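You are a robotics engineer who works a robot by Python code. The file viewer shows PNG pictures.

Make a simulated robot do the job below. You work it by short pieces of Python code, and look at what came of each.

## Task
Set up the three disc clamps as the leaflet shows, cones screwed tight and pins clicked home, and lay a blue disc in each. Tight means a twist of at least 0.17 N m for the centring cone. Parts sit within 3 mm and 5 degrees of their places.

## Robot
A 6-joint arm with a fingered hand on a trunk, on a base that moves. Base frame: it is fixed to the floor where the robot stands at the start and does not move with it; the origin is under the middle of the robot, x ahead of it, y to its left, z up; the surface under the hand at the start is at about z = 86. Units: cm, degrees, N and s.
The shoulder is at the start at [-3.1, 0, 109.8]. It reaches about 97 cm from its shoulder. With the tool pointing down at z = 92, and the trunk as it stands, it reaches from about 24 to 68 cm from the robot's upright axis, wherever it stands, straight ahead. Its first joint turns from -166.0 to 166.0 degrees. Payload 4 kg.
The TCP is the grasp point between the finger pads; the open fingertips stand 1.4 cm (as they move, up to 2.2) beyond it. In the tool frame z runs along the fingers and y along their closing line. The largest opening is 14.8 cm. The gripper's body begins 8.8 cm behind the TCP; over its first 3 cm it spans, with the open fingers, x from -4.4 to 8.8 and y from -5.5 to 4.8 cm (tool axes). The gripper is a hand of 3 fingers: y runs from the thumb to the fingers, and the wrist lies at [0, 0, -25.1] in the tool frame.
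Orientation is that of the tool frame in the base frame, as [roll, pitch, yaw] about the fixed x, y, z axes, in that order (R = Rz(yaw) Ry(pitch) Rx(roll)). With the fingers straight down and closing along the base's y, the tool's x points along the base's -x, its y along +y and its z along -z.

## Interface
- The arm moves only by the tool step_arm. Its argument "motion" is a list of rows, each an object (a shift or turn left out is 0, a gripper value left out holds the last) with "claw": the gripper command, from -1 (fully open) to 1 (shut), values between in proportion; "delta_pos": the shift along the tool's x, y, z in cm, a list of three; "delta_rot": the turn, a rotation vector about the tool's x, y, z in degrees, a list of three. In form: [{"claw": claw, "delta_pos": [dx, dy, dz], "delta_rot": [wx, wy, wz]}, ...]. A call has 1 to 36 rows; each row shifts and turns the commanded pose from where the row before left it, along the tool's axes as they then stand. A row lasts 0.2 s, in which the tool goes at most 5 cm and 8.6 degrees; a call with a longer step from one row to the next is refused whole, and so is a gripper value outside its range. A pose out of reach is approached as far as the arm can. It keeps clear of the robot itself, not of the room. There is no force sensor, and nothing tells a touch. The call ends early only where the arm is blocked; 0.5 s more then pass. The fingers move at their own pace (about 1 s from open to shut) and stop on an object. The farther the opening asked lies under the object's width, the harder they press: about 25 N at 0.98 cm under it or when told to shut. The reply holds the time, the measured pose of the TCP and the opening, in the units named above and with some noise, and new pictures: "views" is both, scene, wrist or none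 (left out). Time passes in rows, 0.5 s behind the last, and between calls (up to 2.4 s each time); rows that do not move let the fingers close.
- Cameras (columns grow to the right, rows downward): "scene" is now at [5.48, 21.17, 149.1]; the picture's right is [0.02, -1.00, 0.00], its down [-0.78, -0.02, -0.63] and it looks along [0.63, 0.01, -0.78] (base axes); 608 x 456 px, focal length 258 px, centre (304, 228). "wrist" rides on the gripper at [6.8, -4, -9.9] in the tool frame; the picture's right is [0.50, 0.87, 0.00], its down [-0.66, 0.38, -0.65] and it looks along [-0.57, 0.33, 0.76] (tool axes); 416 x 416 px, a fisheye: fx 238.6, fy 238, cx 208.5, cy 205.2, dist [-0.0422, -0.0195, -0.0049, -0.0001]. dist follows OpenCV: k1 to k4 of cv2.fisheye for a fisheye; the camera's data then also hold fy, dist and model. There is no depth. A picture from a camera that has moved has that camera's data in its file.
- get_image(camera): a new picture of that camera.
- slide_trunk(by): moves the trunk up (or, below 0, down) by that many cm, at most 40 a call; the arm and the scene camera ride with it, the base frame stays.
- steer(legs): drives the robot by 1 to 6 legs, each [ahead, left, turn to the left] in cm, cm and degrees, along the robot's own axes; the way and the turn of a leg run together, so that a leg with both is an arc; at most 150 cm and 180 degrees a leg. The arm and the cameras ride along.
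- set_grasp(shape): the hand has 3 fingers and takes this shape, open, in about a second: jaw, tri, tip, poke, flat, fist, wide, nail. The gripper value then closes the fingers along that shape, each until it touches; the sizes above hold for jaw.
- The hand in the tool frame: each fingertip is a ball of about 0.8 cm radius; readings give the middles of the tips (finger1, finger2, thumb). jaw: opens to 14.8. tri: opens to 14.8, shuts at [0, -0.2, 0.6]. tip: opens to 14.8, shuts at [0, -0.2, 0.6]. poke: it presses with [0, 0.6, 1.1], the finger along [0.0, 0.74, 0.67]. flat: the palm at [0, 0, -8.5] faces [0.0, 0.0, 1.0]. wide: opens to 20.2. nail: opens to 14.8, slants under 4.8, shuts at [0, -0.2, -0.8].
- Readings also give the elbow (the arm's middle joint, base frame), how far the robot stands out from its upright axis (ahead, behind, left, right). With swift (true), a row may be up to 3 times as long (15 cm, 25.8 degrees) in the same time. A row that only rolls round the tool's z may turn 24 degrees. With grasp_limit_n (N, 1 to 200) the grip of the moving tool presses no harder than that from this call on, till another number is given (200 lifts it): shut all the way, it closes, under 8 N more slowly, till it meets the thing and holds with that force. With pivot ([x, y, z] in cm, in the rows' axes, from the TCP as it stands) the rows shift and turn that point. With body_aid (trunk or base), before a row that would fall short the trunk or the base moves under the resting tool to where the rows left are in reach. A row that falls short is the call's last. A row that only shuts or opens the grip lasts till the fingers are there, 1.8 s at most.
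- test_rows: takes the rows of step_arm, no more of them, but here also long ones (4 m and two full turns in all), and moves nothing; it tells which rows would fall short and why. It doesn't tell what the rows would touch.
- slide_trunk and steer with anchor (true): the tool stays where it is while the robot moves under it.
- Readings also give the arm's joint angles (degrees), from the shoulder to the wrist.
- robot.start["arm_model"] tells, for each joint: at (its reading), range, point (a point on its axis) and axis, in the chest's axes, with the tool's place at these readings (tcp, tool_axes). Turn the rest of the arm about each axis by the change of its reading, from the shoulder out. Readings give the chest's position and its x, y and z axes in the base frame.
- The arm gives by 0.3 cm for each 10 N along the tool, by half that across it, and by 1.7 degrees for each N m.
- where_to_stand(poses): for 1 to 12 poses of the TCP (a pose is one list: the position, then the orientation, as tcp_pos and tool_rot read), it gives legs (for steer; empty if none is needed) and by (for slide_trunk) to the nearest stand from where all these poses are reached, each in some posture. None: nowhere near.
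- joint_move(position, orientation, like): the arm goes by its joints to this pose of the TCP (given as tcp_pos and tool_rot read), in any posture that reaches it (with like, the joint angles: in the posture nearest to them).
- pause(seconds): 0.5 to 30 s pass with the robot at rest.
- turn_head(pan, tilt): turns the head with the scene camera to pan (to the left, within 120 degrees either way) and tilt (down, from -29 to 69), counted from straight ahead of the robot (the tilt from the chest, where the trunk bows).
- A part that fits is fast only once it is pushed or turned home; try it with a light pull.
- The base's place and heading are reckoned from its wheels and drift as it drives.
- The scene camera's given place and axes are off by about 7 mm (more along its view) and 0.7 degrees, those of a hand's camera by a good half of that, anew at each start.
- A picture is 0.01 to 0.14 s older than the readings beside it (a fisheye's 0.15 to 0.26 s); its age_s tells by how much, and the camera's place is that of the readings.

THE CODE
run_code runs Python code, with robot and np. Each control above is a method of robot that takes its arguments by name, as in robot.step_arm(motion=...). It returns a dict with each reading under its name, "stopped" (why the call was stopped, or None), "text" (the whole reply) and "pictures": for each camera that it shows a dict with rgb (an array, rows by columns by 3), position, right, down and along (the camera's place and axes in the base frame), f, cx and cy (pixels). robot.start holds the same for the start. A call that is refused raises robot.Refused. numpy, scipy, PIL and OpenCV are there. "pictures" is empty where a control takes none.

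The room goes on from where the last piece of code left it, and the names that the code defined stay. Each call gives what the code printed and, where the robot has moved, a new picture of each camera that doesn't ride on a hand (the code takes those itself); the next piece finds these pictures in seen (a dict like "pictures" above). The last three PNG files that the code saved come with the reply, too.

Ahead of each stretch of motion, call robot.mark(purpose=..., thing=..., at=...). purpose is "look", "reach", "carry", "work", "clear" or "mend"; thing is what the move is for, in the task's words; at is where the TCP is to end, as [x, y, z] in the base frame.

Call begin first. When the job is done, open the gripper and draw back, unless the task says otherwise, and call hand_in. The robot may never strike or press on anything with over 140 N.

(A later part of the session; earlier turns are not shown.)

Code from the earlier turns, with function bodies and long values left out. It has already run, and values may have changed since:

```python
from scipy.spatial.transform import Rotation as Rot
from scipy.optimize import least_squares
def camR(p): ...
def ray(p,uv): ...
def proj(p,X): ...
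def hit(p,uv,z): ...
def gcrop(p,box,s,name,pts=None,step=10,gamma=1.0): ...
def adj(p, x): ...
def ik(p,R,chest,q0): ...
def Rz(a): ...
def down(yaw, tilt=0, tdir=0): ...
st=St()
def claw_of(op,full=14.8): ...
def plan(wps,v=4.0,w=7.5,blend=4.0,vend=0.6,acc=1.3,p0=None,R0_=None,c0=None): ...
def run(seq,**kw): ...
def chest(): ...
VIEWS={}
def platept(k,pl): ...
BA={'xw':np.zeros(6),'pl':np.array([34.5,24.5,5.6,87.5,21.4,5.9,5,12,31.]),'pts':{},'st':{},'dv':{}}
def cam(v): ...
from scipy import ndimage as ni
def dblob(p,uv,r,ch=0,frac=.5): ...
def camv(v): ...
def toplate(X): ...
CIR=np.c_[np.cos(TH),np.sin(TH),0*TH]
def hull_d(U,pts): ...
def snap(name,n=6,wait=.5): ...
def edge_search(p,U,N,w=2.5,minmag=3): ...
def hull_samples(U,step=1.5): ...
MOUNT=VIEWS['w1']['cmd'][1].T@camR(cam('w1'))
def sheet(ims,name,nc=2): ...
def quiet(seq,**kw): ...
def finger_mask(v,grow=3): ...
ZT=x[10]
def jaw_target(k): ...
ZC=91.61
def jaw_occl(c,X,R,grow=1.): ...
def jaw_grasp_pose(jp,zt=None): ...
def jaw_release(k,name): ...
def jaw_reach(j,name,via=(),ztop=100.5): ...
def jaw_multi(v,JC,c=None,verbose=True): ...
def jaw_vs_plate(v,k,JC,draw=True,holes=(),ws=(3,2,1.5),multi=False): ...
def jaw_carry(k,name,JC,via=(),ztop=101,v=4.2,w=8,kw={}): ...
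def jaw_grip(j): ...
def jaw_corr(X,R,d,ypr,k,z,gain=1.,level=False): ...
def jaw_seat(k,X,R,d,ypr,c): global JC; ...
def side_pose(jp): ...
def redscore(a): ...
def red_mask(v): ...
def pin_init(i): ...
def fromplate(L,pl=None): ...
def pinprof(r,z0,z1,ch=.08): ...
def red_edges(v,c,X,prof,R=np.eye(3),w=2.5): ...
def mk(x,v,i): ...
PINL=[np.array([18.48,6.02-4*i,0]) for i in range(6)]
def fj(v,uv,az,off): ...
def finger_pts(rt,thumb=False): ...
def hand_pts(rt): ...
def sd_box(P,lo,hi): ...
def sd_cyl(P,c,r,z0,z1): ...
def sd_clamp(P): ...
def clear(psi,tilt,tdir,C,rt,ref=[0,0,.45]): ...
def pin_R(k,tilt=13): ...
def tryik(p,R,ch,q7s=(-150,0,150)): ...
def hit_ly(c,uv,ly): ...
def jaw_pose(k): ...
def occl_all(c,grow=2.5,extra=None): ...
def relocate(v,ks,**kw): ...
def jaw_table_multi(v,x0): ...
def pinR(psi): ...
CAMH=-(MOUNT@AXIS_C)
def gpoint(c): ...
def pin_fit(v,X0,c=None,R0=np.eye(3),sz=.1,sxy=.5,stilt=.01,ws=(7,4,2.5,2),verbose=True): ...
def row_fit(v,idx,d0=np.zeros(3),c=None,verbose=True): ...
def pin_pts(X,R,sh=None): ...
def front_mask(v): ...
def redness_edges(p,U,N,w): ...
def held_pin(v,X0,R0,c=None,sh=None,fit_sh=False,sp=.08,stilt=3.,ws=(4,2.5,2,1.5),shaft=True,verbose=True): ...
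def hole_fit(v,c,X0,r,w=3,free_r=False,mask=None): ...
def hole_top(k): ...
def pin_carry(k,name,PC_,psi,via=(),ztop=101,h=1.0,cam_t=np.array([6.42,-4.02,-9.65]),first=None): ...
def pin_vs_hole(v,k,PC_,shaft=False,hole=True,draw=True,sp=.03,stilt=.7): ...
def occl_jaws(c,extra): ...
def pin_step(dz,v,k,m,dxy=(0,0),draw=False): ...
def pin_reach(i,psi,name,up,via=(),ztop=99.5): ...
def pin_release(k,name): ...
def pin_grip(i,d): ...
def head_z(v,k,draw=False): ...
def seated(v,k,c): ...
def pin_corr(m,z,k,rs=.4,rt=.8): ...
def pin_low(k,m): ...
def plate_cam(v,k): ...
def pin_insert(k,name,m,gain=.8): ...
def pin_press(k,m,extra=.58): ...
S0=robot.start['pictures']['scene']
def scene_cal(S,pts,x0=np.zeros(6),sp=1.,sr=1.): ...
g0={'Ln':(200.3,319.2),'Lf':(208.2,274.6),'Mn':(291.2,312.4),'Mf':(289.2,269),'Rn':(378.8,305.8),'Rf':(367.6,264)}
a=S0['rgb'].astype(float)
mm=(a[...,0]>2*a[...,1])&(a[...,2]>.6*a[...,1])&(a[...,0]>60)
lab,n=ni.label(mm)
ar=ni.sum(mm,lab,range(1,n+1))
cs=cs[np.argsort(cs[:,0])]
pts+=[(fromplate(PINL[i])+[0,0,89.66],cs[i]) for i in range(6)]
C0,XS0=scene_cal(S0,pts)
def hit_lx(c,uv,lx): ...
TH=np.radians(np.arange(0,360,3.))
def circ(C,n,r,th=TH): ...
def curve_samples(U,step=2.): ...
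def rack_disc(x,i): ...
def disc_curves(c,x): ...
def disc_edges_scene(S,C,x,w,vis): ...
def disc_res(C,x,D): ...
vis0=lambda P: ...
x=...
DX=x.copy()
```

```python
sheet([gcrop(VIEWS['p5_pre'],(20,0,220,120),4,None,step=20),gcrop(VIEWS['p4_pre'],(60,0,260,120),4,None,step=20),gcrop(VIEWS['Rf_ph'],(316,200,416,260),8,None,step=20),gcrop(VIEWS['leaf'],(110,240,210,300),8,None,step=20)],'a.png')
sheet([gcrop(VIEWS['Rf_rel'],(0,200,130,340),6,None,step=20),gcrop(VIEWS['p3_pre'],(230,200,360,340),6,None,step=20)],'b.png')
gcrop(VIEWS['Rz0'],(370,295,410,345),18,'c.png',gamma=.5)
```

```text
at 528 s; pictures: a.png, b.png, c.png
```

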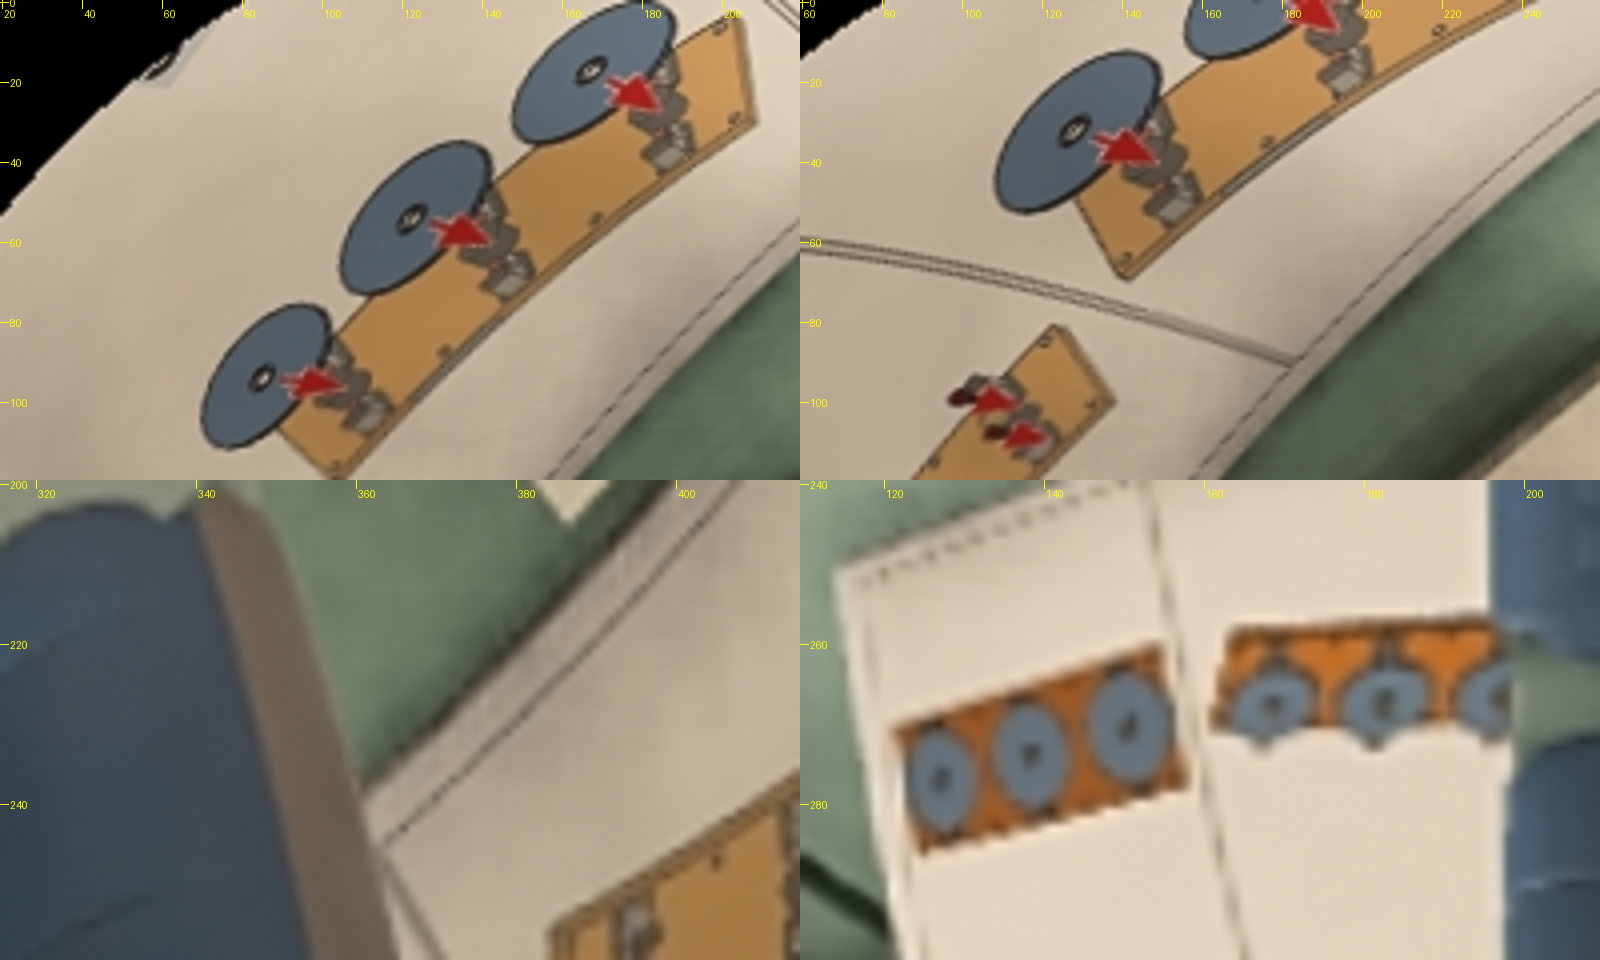

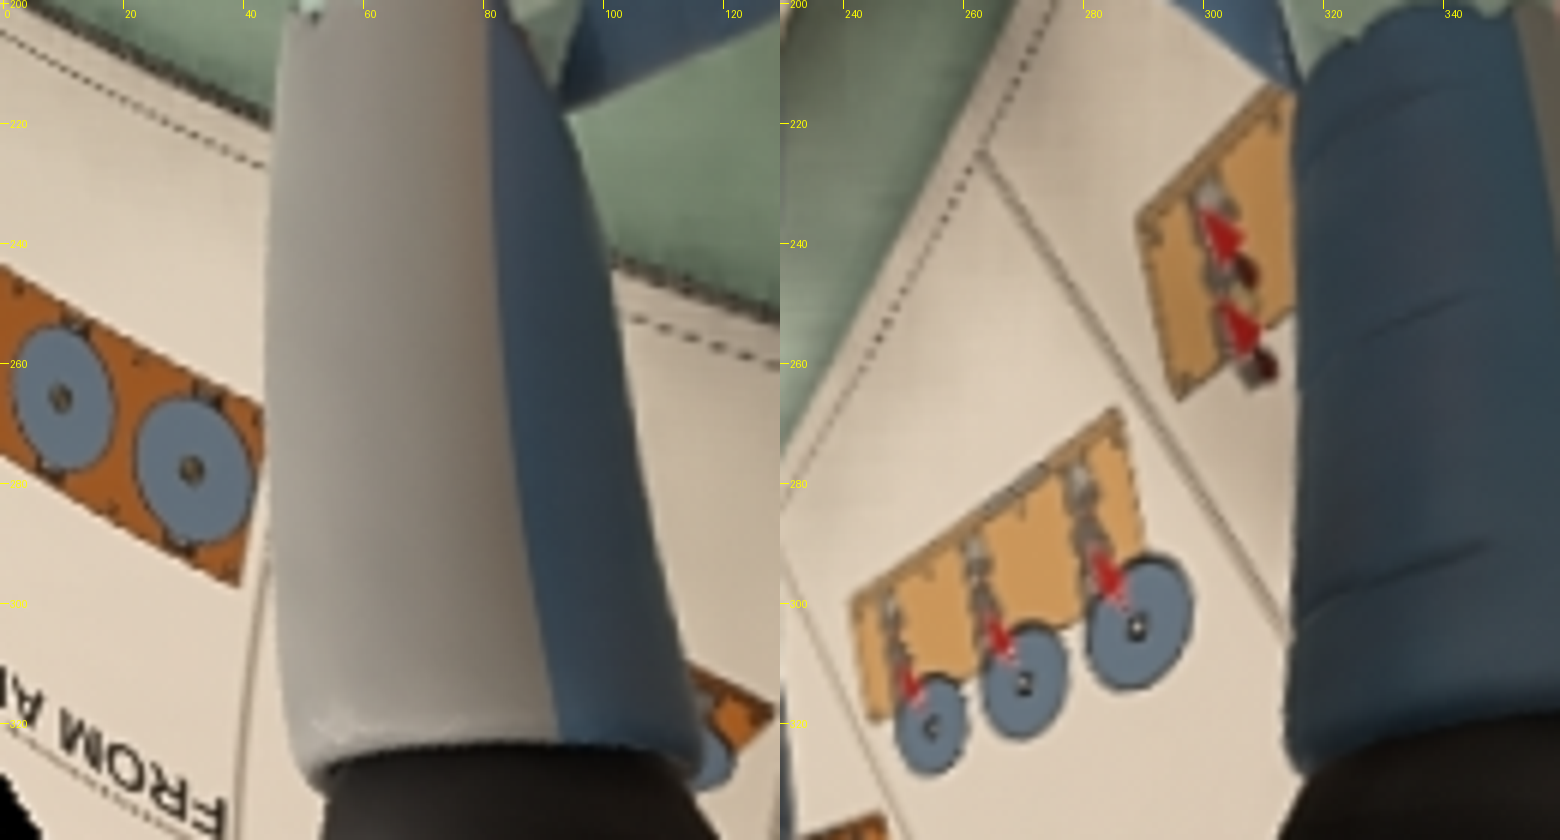

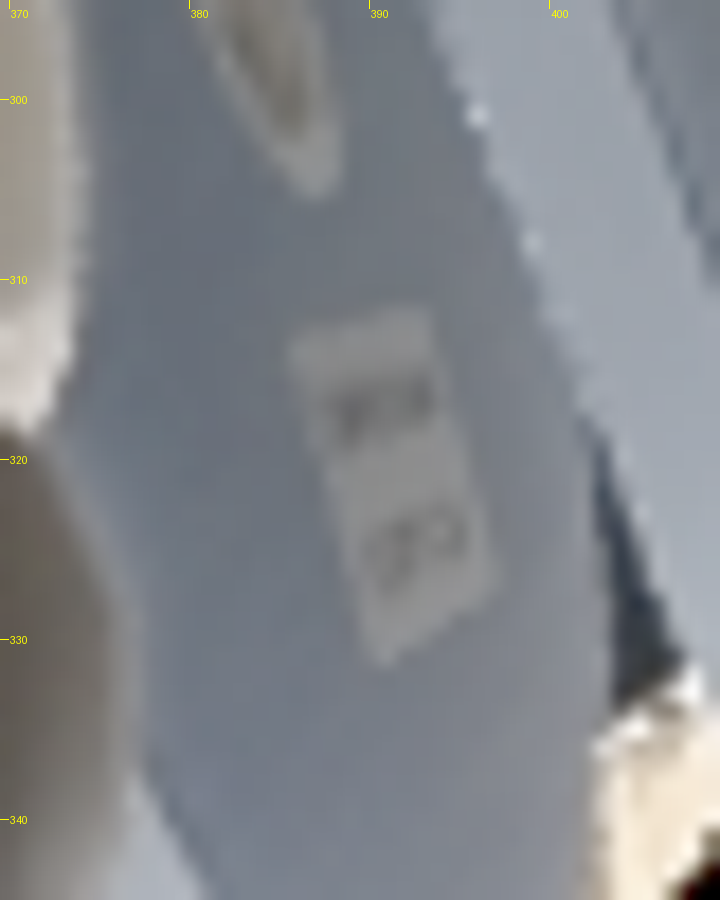

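```python
A0=BA['pl'][2];DR,DT=8.62,.82
def disc_c(i): return fromplate([DX[0]+DT/2+DX[5]*i,DX[1],DX[2]])
NX=Rz(A0)@np.array([1.,0,0])
print(disc_c(0),disc_c(2),toplate(hit(C0,(512,236),ZT+1)),toplate(hit(C0,(524,251),ZT+1)))
def wide_pts(r,zt):
    J=np.array([[r,zt],[r-.2,zt-2.2],[min(r-1.2,r*.55+3.),zt-5],[4.3,-8.5]]);rad=[.9,1,1.1,1.2];P=[];Rr=[]
    for az in(-90,30,150):
        e=np.array([np.cos(np.radians(az)),np.sin(np.radians(az))])
        for i in range(3):
            for t in np.linspace(0,1,4): q=J[i]*(1-t)+J[i+1]*t;P.append([*(e*q[0]),q[1]]);Rr.append(rad[i])
    for z in (-13,-16,-19,-22,-25): P.append([0,0,z]);Rr.append(5.6 if z>-20 else 6.5)
    P.append([6.8,-4,-10.5]);Rr.append(2.6);return np.array(P),np.array(Rr)
DISC_IN=[0,1,2];DISC_ON=[]
def sd_world(W,skip=()):
    L=(W-[BA['pl'][0],BA['pl'][1],0])@Rz(A0);o={}
    o['table']=sd_box(L,[-15.9,-120,82],[44,62,ZT]);o['plate']=sd_box(L,[-11.2,-30,ZT],[11.2,30,88.5]);o['wall']=44.1-L[:,0]
    o['rack']=np.minimum(sd_box(L,[-2.4,-50.5,ZT],[8.5,-37.1,88.7]),sd_box(L,[-2.4,-48.1,ZT],[8.5,-39.5,90.7]))
    o['leaflet']=((23.1+.58*(L[:,2]-ZT))-L[:,0])*.865
    for k,y in(('L',21),('M',0),('R',-21)):
        o['cone'+k]=sd_cyl(L,(0,y),1.21,88,95);o['jaws'+k]=np.minimum(sd_box(L,[8,y-1.5,88],[10.3,y+1.5,93]),sd_box(L,[-10.3,y-1.5,88],[-8,y+1.5,93]))
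        if k in DISC_ON: o['disc'+k]=sd_cyl(L,(0,y),DR,91.6,92.45)
    for i in DISC_IN:
        lx=DX[0]+DX[5]*i;o['disc%d'%i]=sd_cyl(L[:,[1,2,0]],(DX[1],DX[2]),DR,lx,lx+DT)
    return {k:v for k,v in o.items() if k not in skip}
def path_clear(seq,r=10.9,zt=-1.2,disc=None,skip=()):
    P,Rr=wide_pts(r,zt)
    if disc is not None:
        Q=np.vstack([CIR[::3]*rr+[0,0,disc] for rr in (DR-.4,6,3)]);P=np.vstack([P,Q]);Rr=np.r_[Rr,np.full(len(Q),.42)]
    best={}
    for i,(p,R,c) in enumerate(seq):
        for k,d in sd_world(p+P@R.T,skip).items():
            d=(d-Rr).min()
            if d<best.get(k,(9e9,))[0]: best[k]=(round(float(d),1),i)
    return {k:v for k,v in best.items() if v[0]<4}
def chk(seq,q0=None):
    q=np.array(st.r['joint angles'],float) if q0 is None else q0;Q=[];E=[]
    for p,R,c in seq: q,e=ik(p,R,chest(),q);Q.append(q);E.append(e)
    Q=np.array(Q);print('rows',len(seq),'err %.2f'%max(E),'min',Q.min(0).round(),'max',Q.max(0).round(),'end',Q[-1].round(),'step',np.abs(np.diff(Q,axis=0)).max(0).round());return Q
for nm,psi in(('f1 up',-144.5),('thumb up',95.5)):
    Rh=down(psi,90,A0)
    for i in (0,2):
        for q5 in (-90,90):
            for q6 in (-70,70):
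                best=None
                for q7 in (-120,0,120):
                    q,e=ik(disc_c(i),Rh,chest(),np.array([68,40,0,70,q5,q6,q7],float))
                    if e<.1: best=q.round()
                if best is not None and best[5]*q6>0 and best[4]*q5>0: print(nm,i,best)
```

```text
[ 38.5  -18.3   95.66] [ 45.63 -17.61  95.66] [ 12.36 -65.7   87.12] [  7.08 -66.05  87.12]
f1 up 0 [ 66.  61.   0.  82. -70. -86.  94.]
f1 up 0 [ 66.  61.   0.  82. 110.  86. -86.]
f1 up 2 [ 60.  63.   0.  75. -66. -81.  97.]
f1 up 2 [ 60.  63.   0.  75. 114.  81. -83.]
thumb up 0 [  66.   61.    0.   82.  -70.  -86. -146.]
thumb up 0 [ 66.  61.   0.  82. 110.  86.  34.]
thumb up 2 [  60.   63.    0.   75.  -66.  -81. -143.]
thumb up 2 [ 60.  63.   0.  75. 114.  81.  37.]
at 528 s; pictures: none, as the robot has not moved
```

```python
RH=down(-144.5+.02,90,A0)
def hover_pose(i,back=5.5): return disc_c(i)-NX*back+[0,0,.25]
def L2(x,y,z): return fromplate([x,y,z])
a=jaw_target('Ln')[1];p1=st.p+Rz(a)@[.2,0,0]
wps=[(p1+[0,0,3.2],None,None),(np.r_[p1[:2],100.]+Rz(a)@[.3,0,0],None,claw_of(3)),(L2(-4,4,106),down(10,12,-40),claw_of(7)),(L2(-6,-18,108),down(-75,38,A0-15),claw_of(11)),(L2(-11,-38,103),down(-135,76,A0),-1.),(hover_pose(0,8.5)+[0,0,.8],RH,-1.),(hover_pose(0),RH,-1.)]
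seq=plan(wps,blend=6,v=4.4,w=8.3,vend=.4,p0=p1,c0=claw_of(2.85));Q=chk(seq)
print(path_clear(seq[7:],r=8.2,zt=.6));print(path_clear(seq[-1:]))
print(Q[::3].round())
```

```text
rows 39 err 0.00 min [ -23.  -11.    0.   85.  -20.   20. -152.] max [ 76.  60.   0. 138. 106.  91. -87.] end [ 71.  60.   0.  85. 106.  90. -87.] step [5. 8. 0. 7. 7. 7. 6.]
{'rack': (3.3, 31), 'disc0': (3.6, 31)}
{'table': (3.4, 0), 'plate': (3.9, 0)}
[[ -23.    5.    0.  138.  -20.   20. -144.]
 [ -22.   -6.    0.  134.  -13.   34. -147.]
 [ -15.   -9.    0.  133.  -13.   37. -130.]
 [  -8.  -10.    0.  130.  -12.   41. -113.]
 [  -0.   -9.    0.  126.  -11.   45.  -97.]
 [  14.  -11.    0.  127.    4.   40.  -98.]
 [  30.  -11.    0.  129.   25.   35. -105.]
 [  42.   -8.    0.  130.   46.   34. -110.]
 [  52.   -3.    0.  129.   66.   36. -114.]
 [  65.   11.    0.  122.   78.   55. -115.]
 [  73.   26.    0.  113.   86.   70. -106.]
 [  76.   41.    0.  103.   95.   82.  -94.]
 [  73.   60.    0.   87.  104.   91.  -88.]]
at 528 s; pictures: none, as the robot has not moved
```

```python
up=pin_release('Ln','pin 6')
robot.mark(purpose='reach',thing='disc 1',at=list(disc_c(0)))
seq=plan(wps,blend=6,v=4.8,w=9.6,vend=.4);chk(seq);assert len(seq)<=36
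run(seq,swift=True)
r=robot.set_grasp(shape='wide');st.r=r;st.claw=-1.;print(r['text'])
p=snap('d0_pre',wait=0);c=cam('d0_pre')
C,n=rack_disc(DX,0)
gcrop(p,(0,0,416,416),3,'b.png',gamma=.8,step=20,pts=np.vstack([proj(c,circ(C,n,r_)) for r_ in (DR,1.27)]))
```

```text
released [[1.23, 0.76, 0.35], [-1.28, 0.8, 0.31], [0.09, -1.83, 0.3]] 2.77
rows 35 err 0.00 min [ -24.  -11.    0.   85.  -20.   20. -152.] max [ 76.  60.   0. 138. 106.  91. -88.] end [ 71.  60.   0.  85. 106.  90. -88.] step [6. 9. 0. 7. 8. 8. 7.]
t 536.5 tcp [33.09, -18.78, 95.68] err [ 0.06  0.05 -0.23] roterr [0.18 0.17 0.14] open 14.73 q [71.3, 60.7, 0.0, 84.8, 105.6, 89.9, -87.4] stopped None
clock: 537.4
tcp_pos: [33.06, -18.78, 95.7]
tool_rot: [90.3, -60.2, 95.4]
opening: 20.2
shape: wide
fingertips: [[9.47, 5.51, -1.12], [-9.55, 5.46, -1.19], [0.02, -10.91, -1.3]]
joint angles: [71.3, 60.7, 0.0, 84.9, 105.6, 89.9, -87.4]
elbow: [4.94, 0.02, 122.97]
trunk travel left (down, up): [-25.0, 6.7]
robot x, y, heading: [-5.27, 32.59, 0.2]
stands out: [39.1, 29.3, 33.3, 62.6]
chest position: [-11.17, 32.85, 110.25]
chest axes: [[0.988, 0.0005, -0.1542], [-0.0006, 1.0, 0.0], [0.1542, 0.0001, 0.988]]
head pan, tilt: [1.2, 51.1]
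at 537 s; pictures: scene, b.png
```

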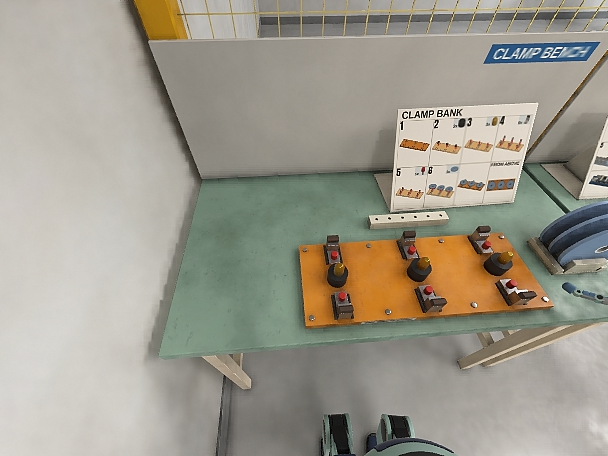

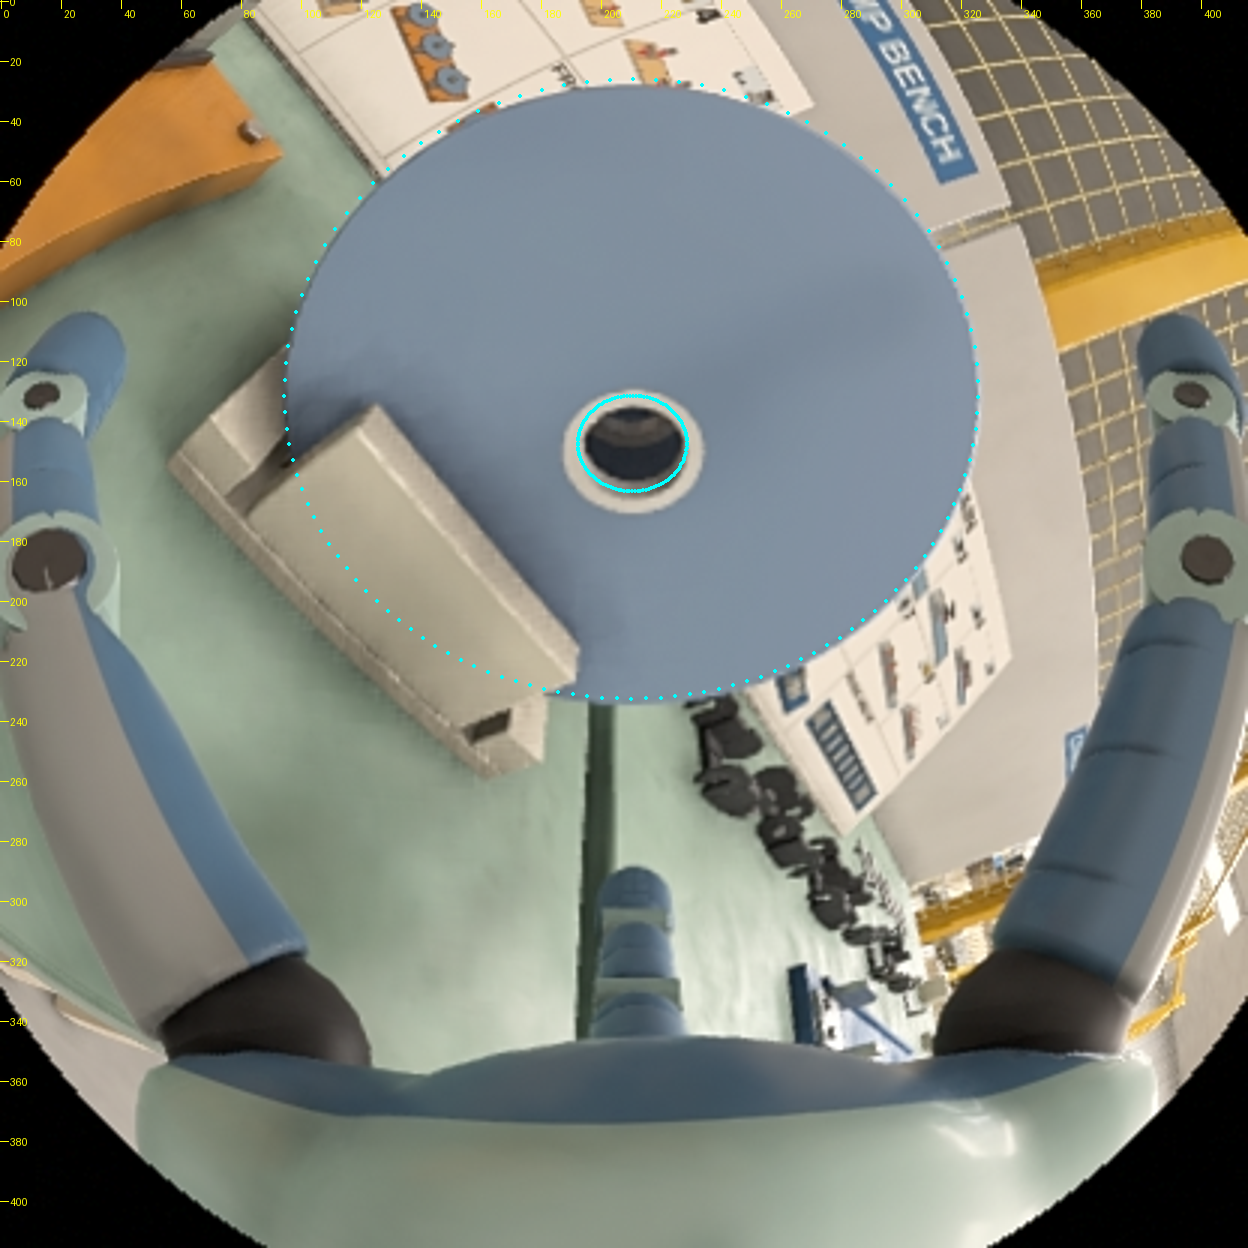

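```python
def disc_fit(v,C0_,n0,c=None,mask=None,sp=.5,sr=2.,ws=(6,3,2,1.5),r=None,hub=None,verbose=True):
    """front-face centre and normal (pointing away from the hand)"""
    c=c or cam(v);p=VIEWS[v];x=np.zeros(6);r=r or DR
    pose=lambda x:(C0_+x[:3],Rot.from_rotvec(np.radians(x[3:])).as_matrix()@n0)
    def sil(x):
        C,n=pose(x);return np.vstack([proj(c,circ(C,n,r)),proj(c,circ(C+n*DT,n,r))])
    for w in ws:
        P,N=hull_samples(sil(x));m=(P.min(1)>6)&(P.max(1)<409)&(np.hypot(*(P-208).T)<228)
        if mask is not None: m&=mask(P)
        E,ok=edge_search(p,P[m],N[m],w);E=E[ok];EH=np.zeros((0,2))
        if hub:
            C,n=pose(x);P,N=hull_samples(proj(c,circ(C-n*hub[1],n,hub[0])));EH,ok=edge_search(p,P,N,min(w,3));EH=EH[ok]
        def f(x):
            C,n=pose(x);return np.r_[hull_d(sil(x),E)/.6,(hull_d(proj(c,circ(C-n*hub[1],n,hub[0])),EH)/.6 if hub else []),x[:3]/sp,x[3:]/sr]
        s=least_squares(f,x,loss='cauchy',f_scale=1.5 if w>3 else .7);x=s.x
    C,n=pose(x)
    if verbose: print(v,'disc',C,'n',n,'moved',x,'n',len(E),len(EH),'med %.2f'%(np.median(np.abs(s.fun))*.6))
    return C,n,np.vstack([E,EH])
def rack_mask(c):
    V=np.array([fromplate([a,b,z]) for a in(-2.5,-.8) for b in(-48.3,-39.3) for z in(ZT,90.9)]+[fromplate([a,b,z]) for a in(-2.5,-.8) for b in(-50.7,-36.9) for z in(ZT,88.8)]);U=proj(c,V)
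    return lambda P:hull_d(U,P)>3
p=snap('d0_pre');c=cam('d0_pre');C,n,E=disc_fit('d0_pre',*rack_disc(DX,0),c,mask=rack_mask(c))
print(toplate(C),np.degrees(np.arctan2(n[1],n[0])),np.degrees(n[2]))
def ring_fit(v,c,C,n,r0,h0,sel=None):
    x=np.array([r0,h0,0.]);side=np.cross(n,c['position']-C);side/=np.linalg.norm(side)
    for w in (3,2,1.5):
        P,N=hull_samples(proj(c,circ(C-n*x[1]+side*x[2],n,x[0])))
        if sel is not None: m=sel(P,N);P,N=P[m],N[m]
        E,ok=edge_search(VIEWS[v],P,N,w);E=E[ok]
        s=least_squares(lambda x:hull_d(proj(c,circ(C-n*x[1]+side*x[2],n,x[0])),E),x,loss='cauchy',f_scale=.4);x=s.x
    print('ring r,h,side',x,np.median(np.abs(s.fun)));return E
E1=ring_fit('d0_pre',c,C,n,1.65,.1);E2=ring_fit('d0_pre',c,C,n,1.22,.1)
gcrop(p,(175,115,250,185),14,'a.png',gamma=.7,step=10,pts=np.vstack([E1,E2]))
gcrop(p,(70,10,350,260),4,'b.png',gamma=.8,step=20,pts=E)
```

```text
d0_pre disc [ 38.08 -18.44  95.61] n [ 1.    0.08 -0.01] moved [-0.01 -0.11 -0.06 -0.03  0.34 -0.94] n 343 0 med 0.17
[ -0.89 -43.9   95.61] 4.429064468249362 -0.3430827074037072
ring r,h,side [1.61 0.23 0.02] 0.09692419911893069
ring r,h,side [1.22 0.25 0.03] 0.17273964510823703
at 538 s; pictures: scene, a.png, b.png
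```

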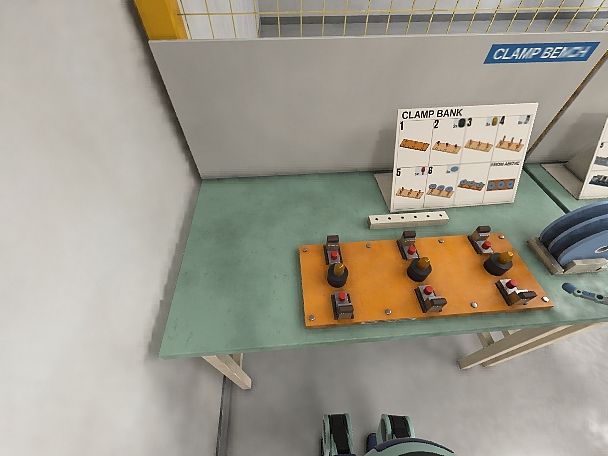

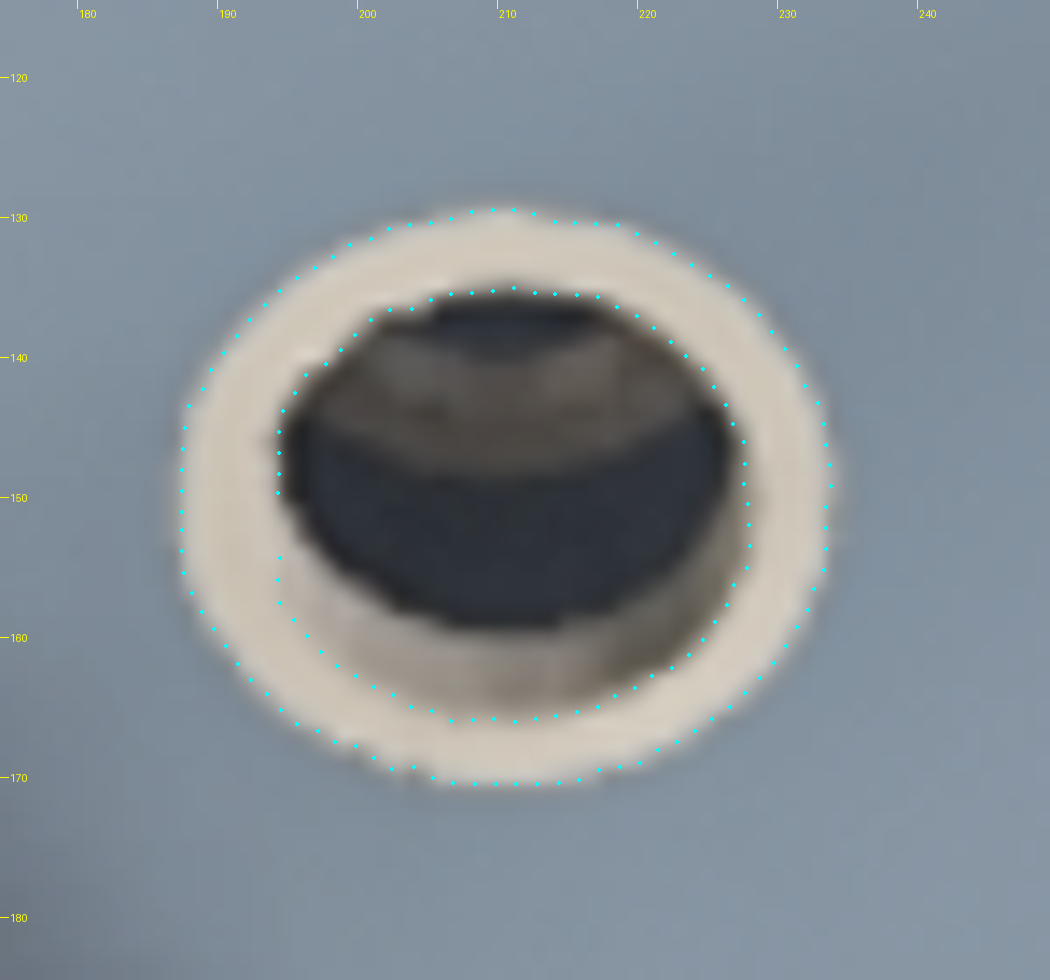

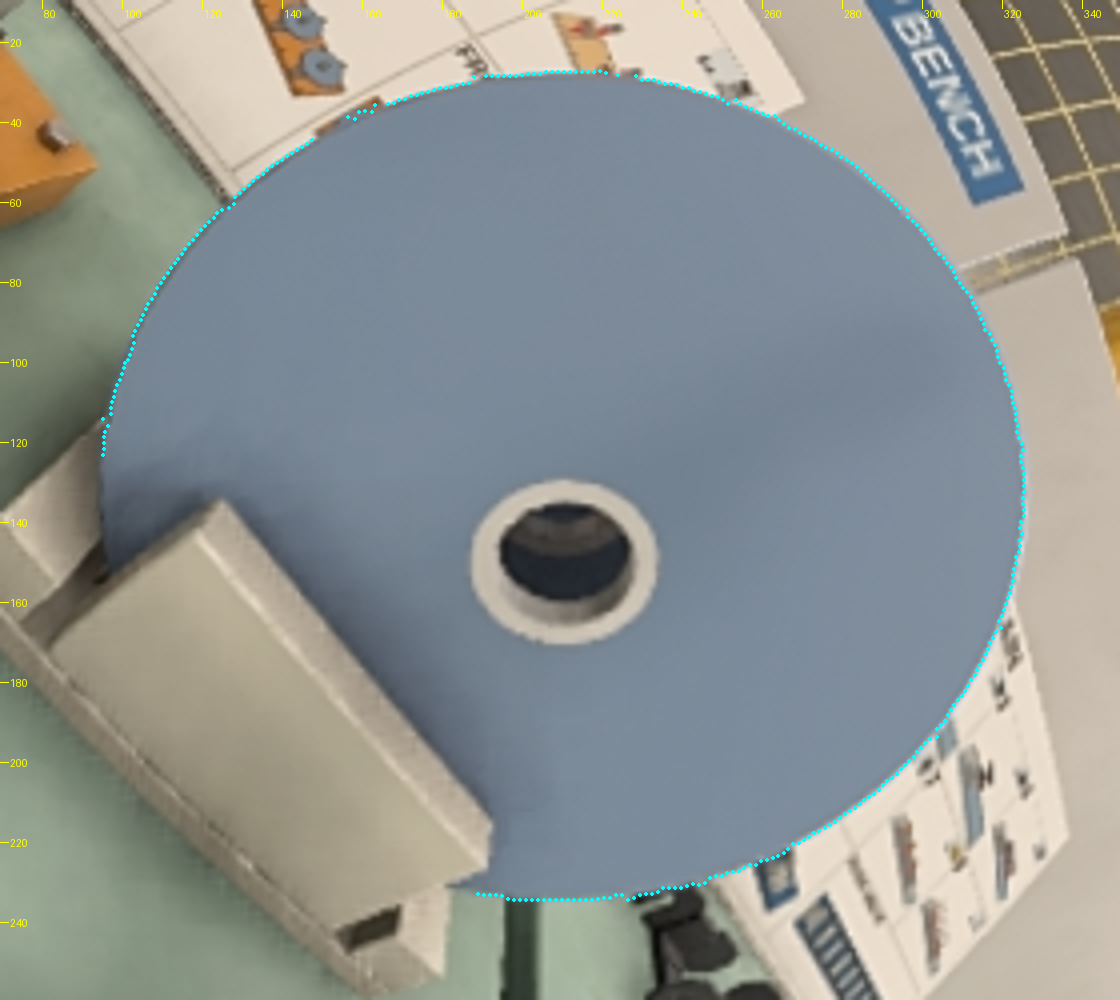

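```python
for hub in [(1.61,.23),(1.625,.1),(1.635,0.)]:
    C,n,E=disc_fit('d0_pre',*rack_disc(DX,0),c,mask=rack_mask(c),hub=hub);print(hub,toplate(C),np.degrees(np.arctan2(n[1],n[0])),np.degrees(n[2]));ring_fit('d0_pre',c,C,n,1.65,.1);ring_fit('d0_pre',c,C,n,1.22,.1)
R_=VIEWS['d0_pre']['R'];print('tool z',R_[:,2],np.degrees(np.arctan2(R_[1,2],R_[0,2])),'cam-derived tool z',camR(c)@MOUNT.T[:,2])
```

```text
d0_pre disc [ 38.08 -18.45  95.62] n [ 1.    0.08 -0.01] moved [-0.02 -0.11 -0.04 -0.04  0.51 -0.88] n 343 92 med 0.16
(1.61, 0.23) [ -0.89 -43.91  95.62] 4.490735982472519 -0.5074762033797746
ring r,h,side [1.61 0.23 0.  ] 0.0976458534203335
ring r,h,side [1.22 0.25 0.01] 0.17410644153932253
d0_pre disc [ 38.02 -18.48  95.61] n [ 1.    0.09 -0.01] moved [-0.08 -0.14 -0.05 -0.05  0.56 -0.27] n 344 92 med 0.15
(1.625, 0.1) [ -0.95 -43.93  95.61] 5.1052299950091955 -0.5646017955824326
ring r,h,side [1.62 0.12 0.  ] 0.0995951421220127
ring r,h,side [1.22 0.14 0.01] 0.15756376212509338
d0_pre disc [ 37.96 -18.5   95.6 ] n [ 1.    0.1  -0.01] moved [-0.13 -0.16 -0.06 -0.05  0.66  0.22] n 340 93 med 0.19
(1.635, 0.0) [ -1.   -43.95  95.6 ] 5.592575192258649 -0.659167051519028
ring r,h,side [1.63 0.03 0.  ] 0.10689538712908586
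ring r,h,side [1.23 0.05 0.01] 0.14361220835853317
tool z [ 1.   0.1 -0. ] 5.660330223589656 cam-derived tool z [ 1.   0.1 -0. ]
at 538 s; pictures: none, as the robot has not moved
```

```python
HUB=(1.635,0.)
def cw(op): return claw_of(op,20.2)
def axpt(c,z): return c['position']+camR(c)@(MOUNT.T@np.array([-CAMH[0],-CAMH[1],9.9+z]))
d=C+n*(DT/2+.1)-axpt(c,0.);print(d)
seq=plan([(st.p+d,None,cw(18.7))],v=2.,vend=.4);print(path_clear(seq,r=10.1,zt=-.5,skip=('disc0',)));run(seq)
p=snap('d0_at');c=cam('d0_at');print(st.r['fingertips'],st.r['opening'])
fm=finger_mask('d0_at',3)
C,n,E=disc_fit('d0_at',C,n,c,mask=rack_mask(c),hub=HUB,sp=.3,sr=.7)
print('mid-plane centre in hand',MOUNT@camR(c).T@(C+n*DT/2-axpt(c,0)),'normal',np.degrees(MOUNT@camR(c).T@n)[:2])
gcrop(p,(0,0,416,416),3,'b.png',gamma=.8,step=20,pts=E)
```

```text
[ 5.4   0.33 -0.19]
{'table': (3.7, 4), 'rack': (1.8, 4), 'disc1': (3.1, 4)}
t 539.4 tcp [38.51, -18.45, 95.59] err [ 0.09  0.04 -0.14] roterr [-0.02  0.2   0.22] open 18.72 q [66.2, 61.6, 0.0, 80.8, 109.6, 86.1, -85.3] stopped None
[[8.87, 5.12, -0.74], [-8.84, 5.06, -0.68], [-0.02, -10.23, -0.76]] 18.84
d0_at disc [ 37.88 -18.38  95.52] n [ 0.99  0.1  -0.  ] moved [-0.08  0.12 -0.09  0.03 -0.39  0.21] n 457 122 med 0.23
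mid-plane centre in hand [-0.02 -0.   -0.16] normal [ 0.03 -0.19]
at 540 s; pictures: scene, b.png
```

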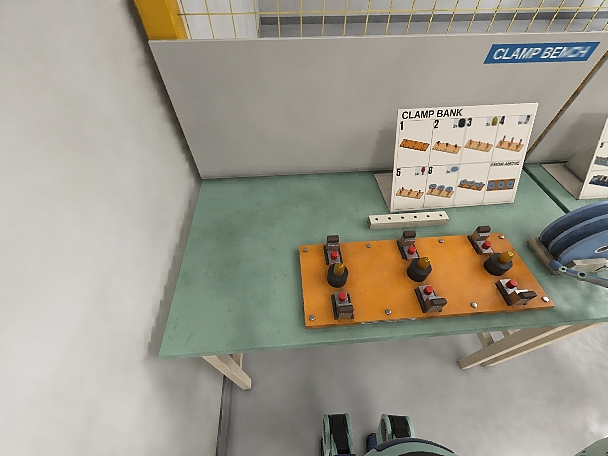

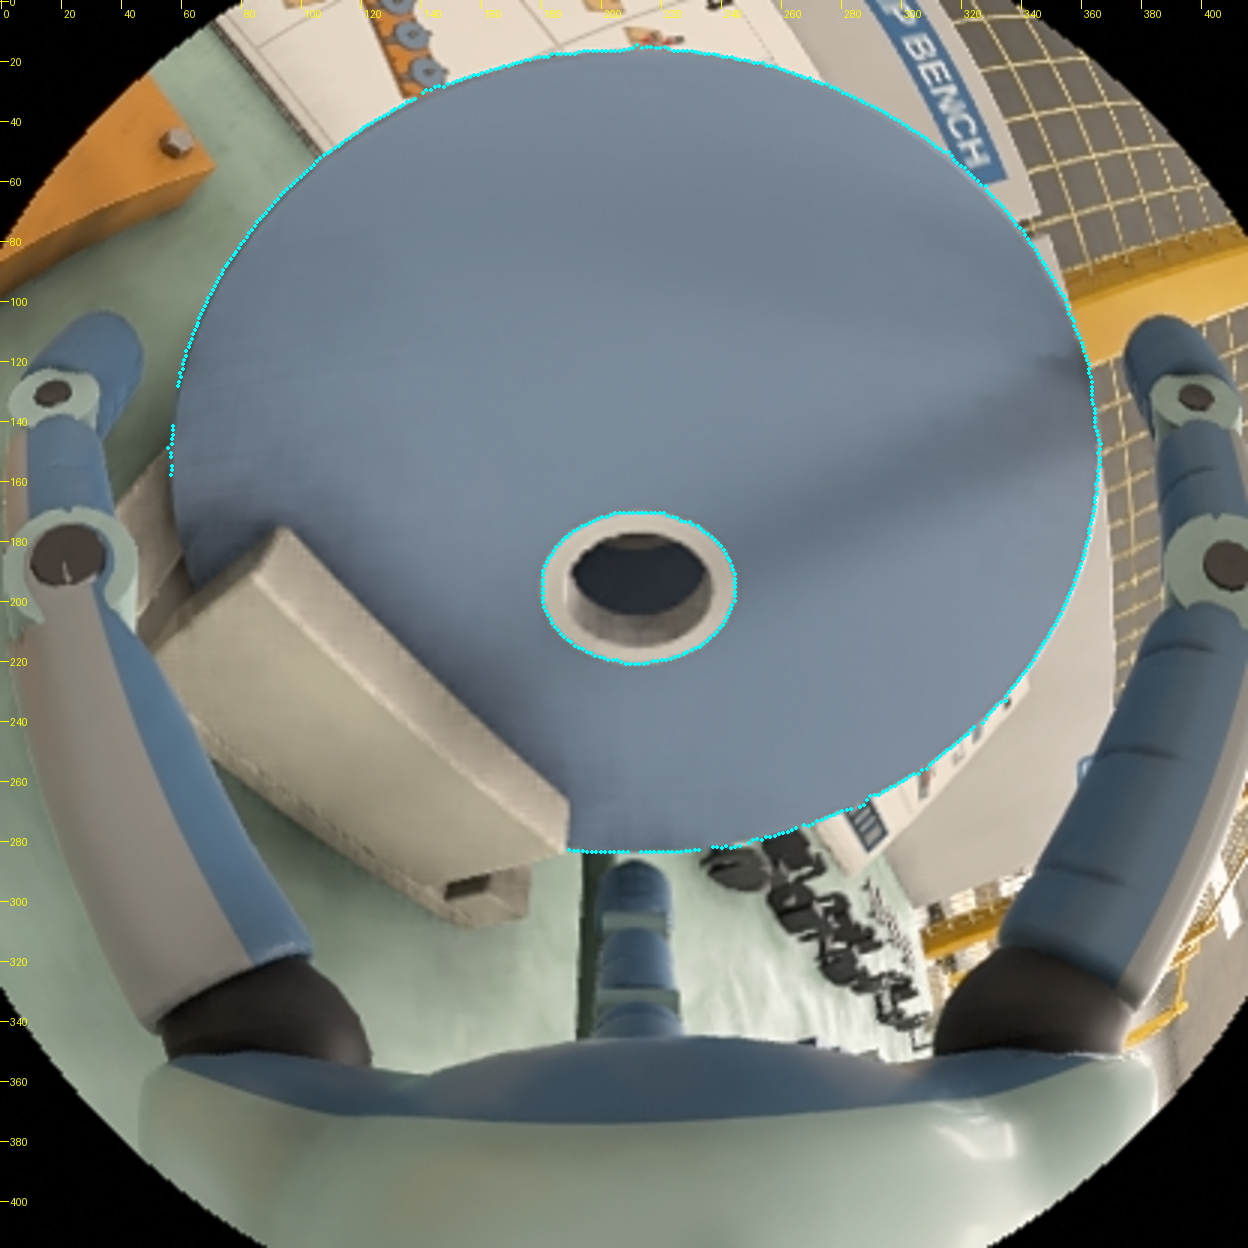

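```python
pp=st.p+NX*.2
quiet([(pp,st.R,cw(18.0)),(pp,st.R,cw(17.3)),(pp,st.R,cw(16.5))])
def fmask_wide(v):
    return lambda P:~(((P[:,0]<75)|(P[:,0]>350))&(P[:,1]>95)&(P[:,1]<150))&~((np.abs(P[:,0]-211)<18)&(P[:,1]>265))
def disc_in_hand(v,C,n,mask=None,**kw):
    c=cam(v);fm=fmask_wide(v);mk=fm if mask is None else (lambda P:fm(P)&mask(P))
    C,n,E=disc_fit(v,C,n,c,mask=mk,hub=HUB,**kw)
    print('  mid-plane centre in hand',MOUNT@camR(c).T@(C+n*DT/2-axpt(c,0)),'normal',np.degrees(MOUNT@camR(c).T@n)[:2],VIEWS[v]['tips'].tolist(),st.r['opening'])
    return C,n,E,(camR(c).T@(C-c['position']),camR(c).T@n)
p=snap('d0_grasp');c=cam('d0_grasp')
C,n,E,DC=disc_in_hand('d0_grasp',C,n,rack_mask(c),sp=.3,sr=1.5)
gcrop(p,(0,0,416,330),3,'b.png',gamma=.8,step=20,pts=E)
```

```text
d0_grasp disc [ 38.06 -18.47  95.53] n [ 0.99  0.1  -0.02] moved [ 0.18 -0.09  0.01 -0.05  0.66  0.19] n 366 123 med 0.21
  mid-plane centre in hand [ 0.07 -0.02 -0.18] normal [-0.38 -0.84] [[7.95, 4.58, -0.09], [-8.09, 4.59, -0.12], [0.01, -9.12, -0.12]] 17.19
at 542 s; pictures: scene, b.png
```

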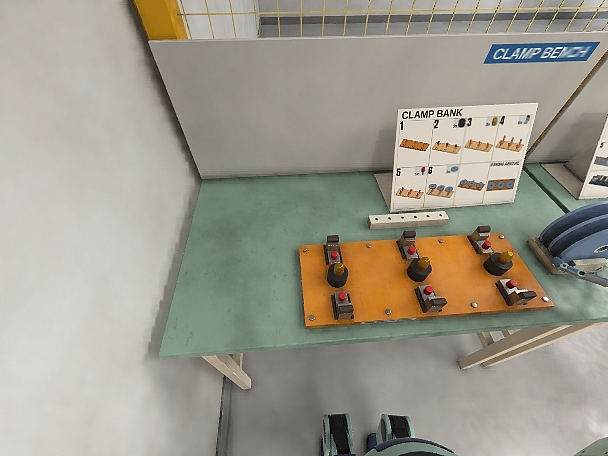

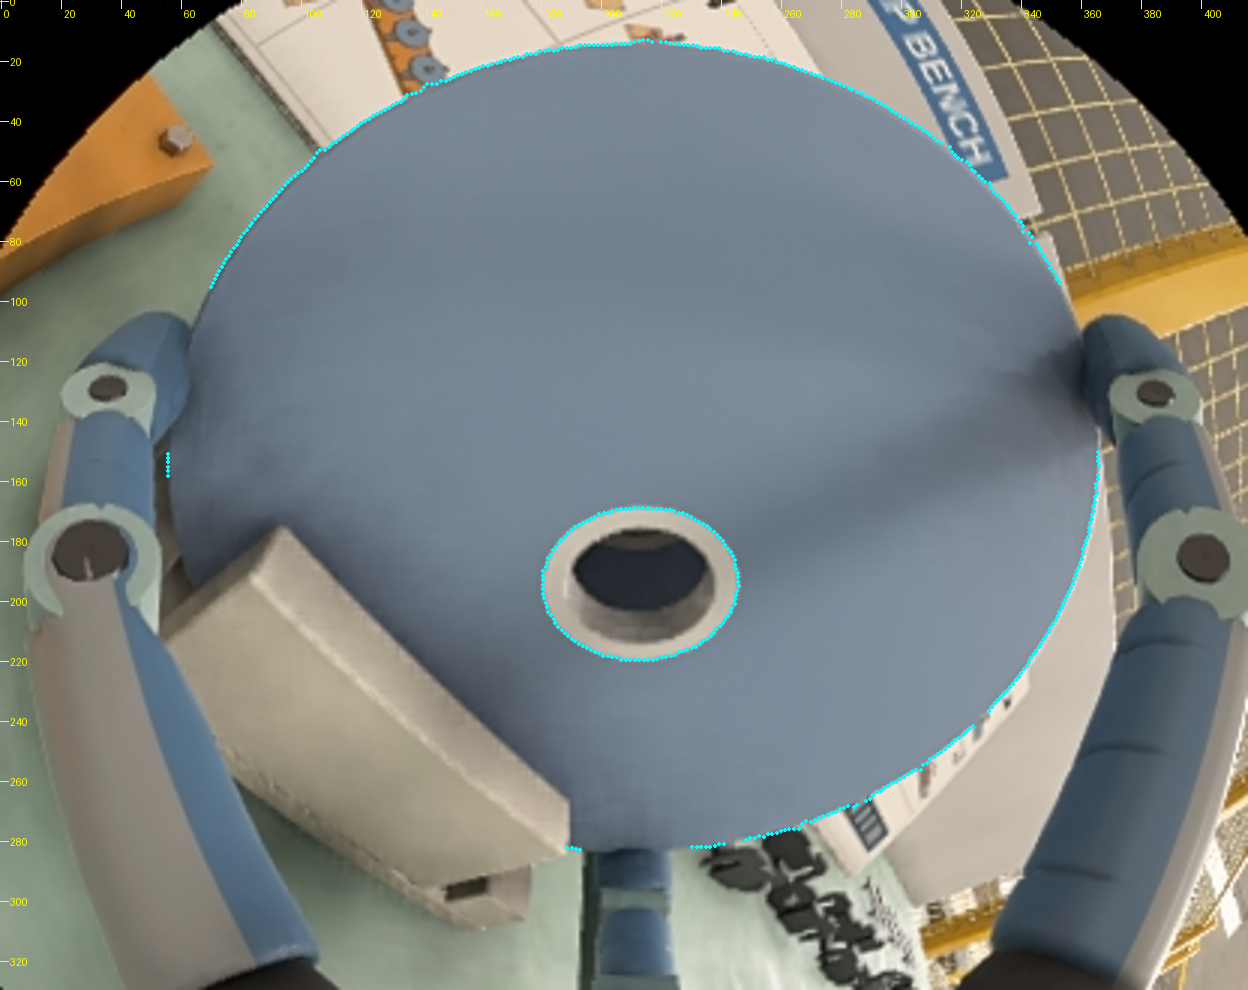

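```python
def stud_top(k): return np.r_[platept('stud'+k,BA['pl'])[:2],ZC]
robot.mark(purpose='carry',thing='disc 1',at=list(stud_top('L')+[0,0,.3]))
p0=st.p.copy();quiet([(p0+[0,0,z]-NX*.08*min(1,z),st.R,st.claw) for z in (.4,1.1,2.1,3.3,4.4,5.1)])
p=snap('d0_lift');c=cam('d0_lift')
C,n,E,DC=disc_in_hand('d0_lift',c['position']+camR(c)@DC[0],camR(c)@DC[1],rack_mask(c),sp=.3,sr=1.5)
print(toplate(C),np.array(st.r['tcp_pos'])-st.p)
gcrop(p,(0,0,416,330),3,'b.png',gamma=.8,step=20,pts=E)
DISC_IN=[1,2]
PSD=-114.5
def disc_path(k,i,zh=98.2):
    ly={'L':21,'M':0,'R':-21}[k];lx=toplate(st.p)[0]
    w=[(st.p+[0,0,2.5]-NX*1.2,None,None),(L2(min(lx-6,-3),-38.5,107.5),down(-142,76,A0),None)]
    if k=='L': w+=[(L2(-3,-15,108),down(-130,38,A0),None),(L2(0,14,103),down(PSD,4,A0),None)]
    if k=='M': w+=[(L2(-3,-20,108),down(-130,40,A0),None),(L2(0,-4,103),down(PSD,5,A0),None)]
    if k=='R': w+=[(L2(-2,-29,106.5),down(-130,40,A0),None),(L2(0,-22,102.5),down(PSD,6,A0),None)]
    w+=[(L2(0,ly,zh+2.3),down(PSD),None),(L2(0,ly,zh),down(PSD),None)];return w
seq=plan(disc_path('L',0),blend=6,v=4.,w=7,vend=.4);chk(seq);print(path_clear(seq,r=9.3,zt=-.1,disc=-.18))
```

```text
d0_lift disc [ 38.09 -18.42 100.77] n [ 0.99  0.11 -0.01] moved [ 0.03  0.01 -0.02  0.04 -0.39  0.26] n 495 122 med 0.20
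  mid-plane centre in hand [ 0.06 -0.04 -0.15] normal [ 0.09 -0.87] [[7.95, 4.58, -0.09], [-8.0, 4.66, -0.15], [-0.02, -9.21, -0.13]] 17.23
[ -0.87 -43.88 100.77] [ 0.04 -0.01 -0.15]
rows 22 err 0.00 min [-19.  -8.   0.  85.  -4.  34. -82.] max [ 72.  54.   0. 128. 109.  86.  46.] end [-19.  10.   0. 115.  -4.  47.  46.] step [ 8.  8.  0.  7. 12.  7. 15.]
{'rack': (2.7, 0), 'coneL': (3.4, 21), 'disc1': (2.9, 0)}
at 544 s; pictures: scene, b.png
```

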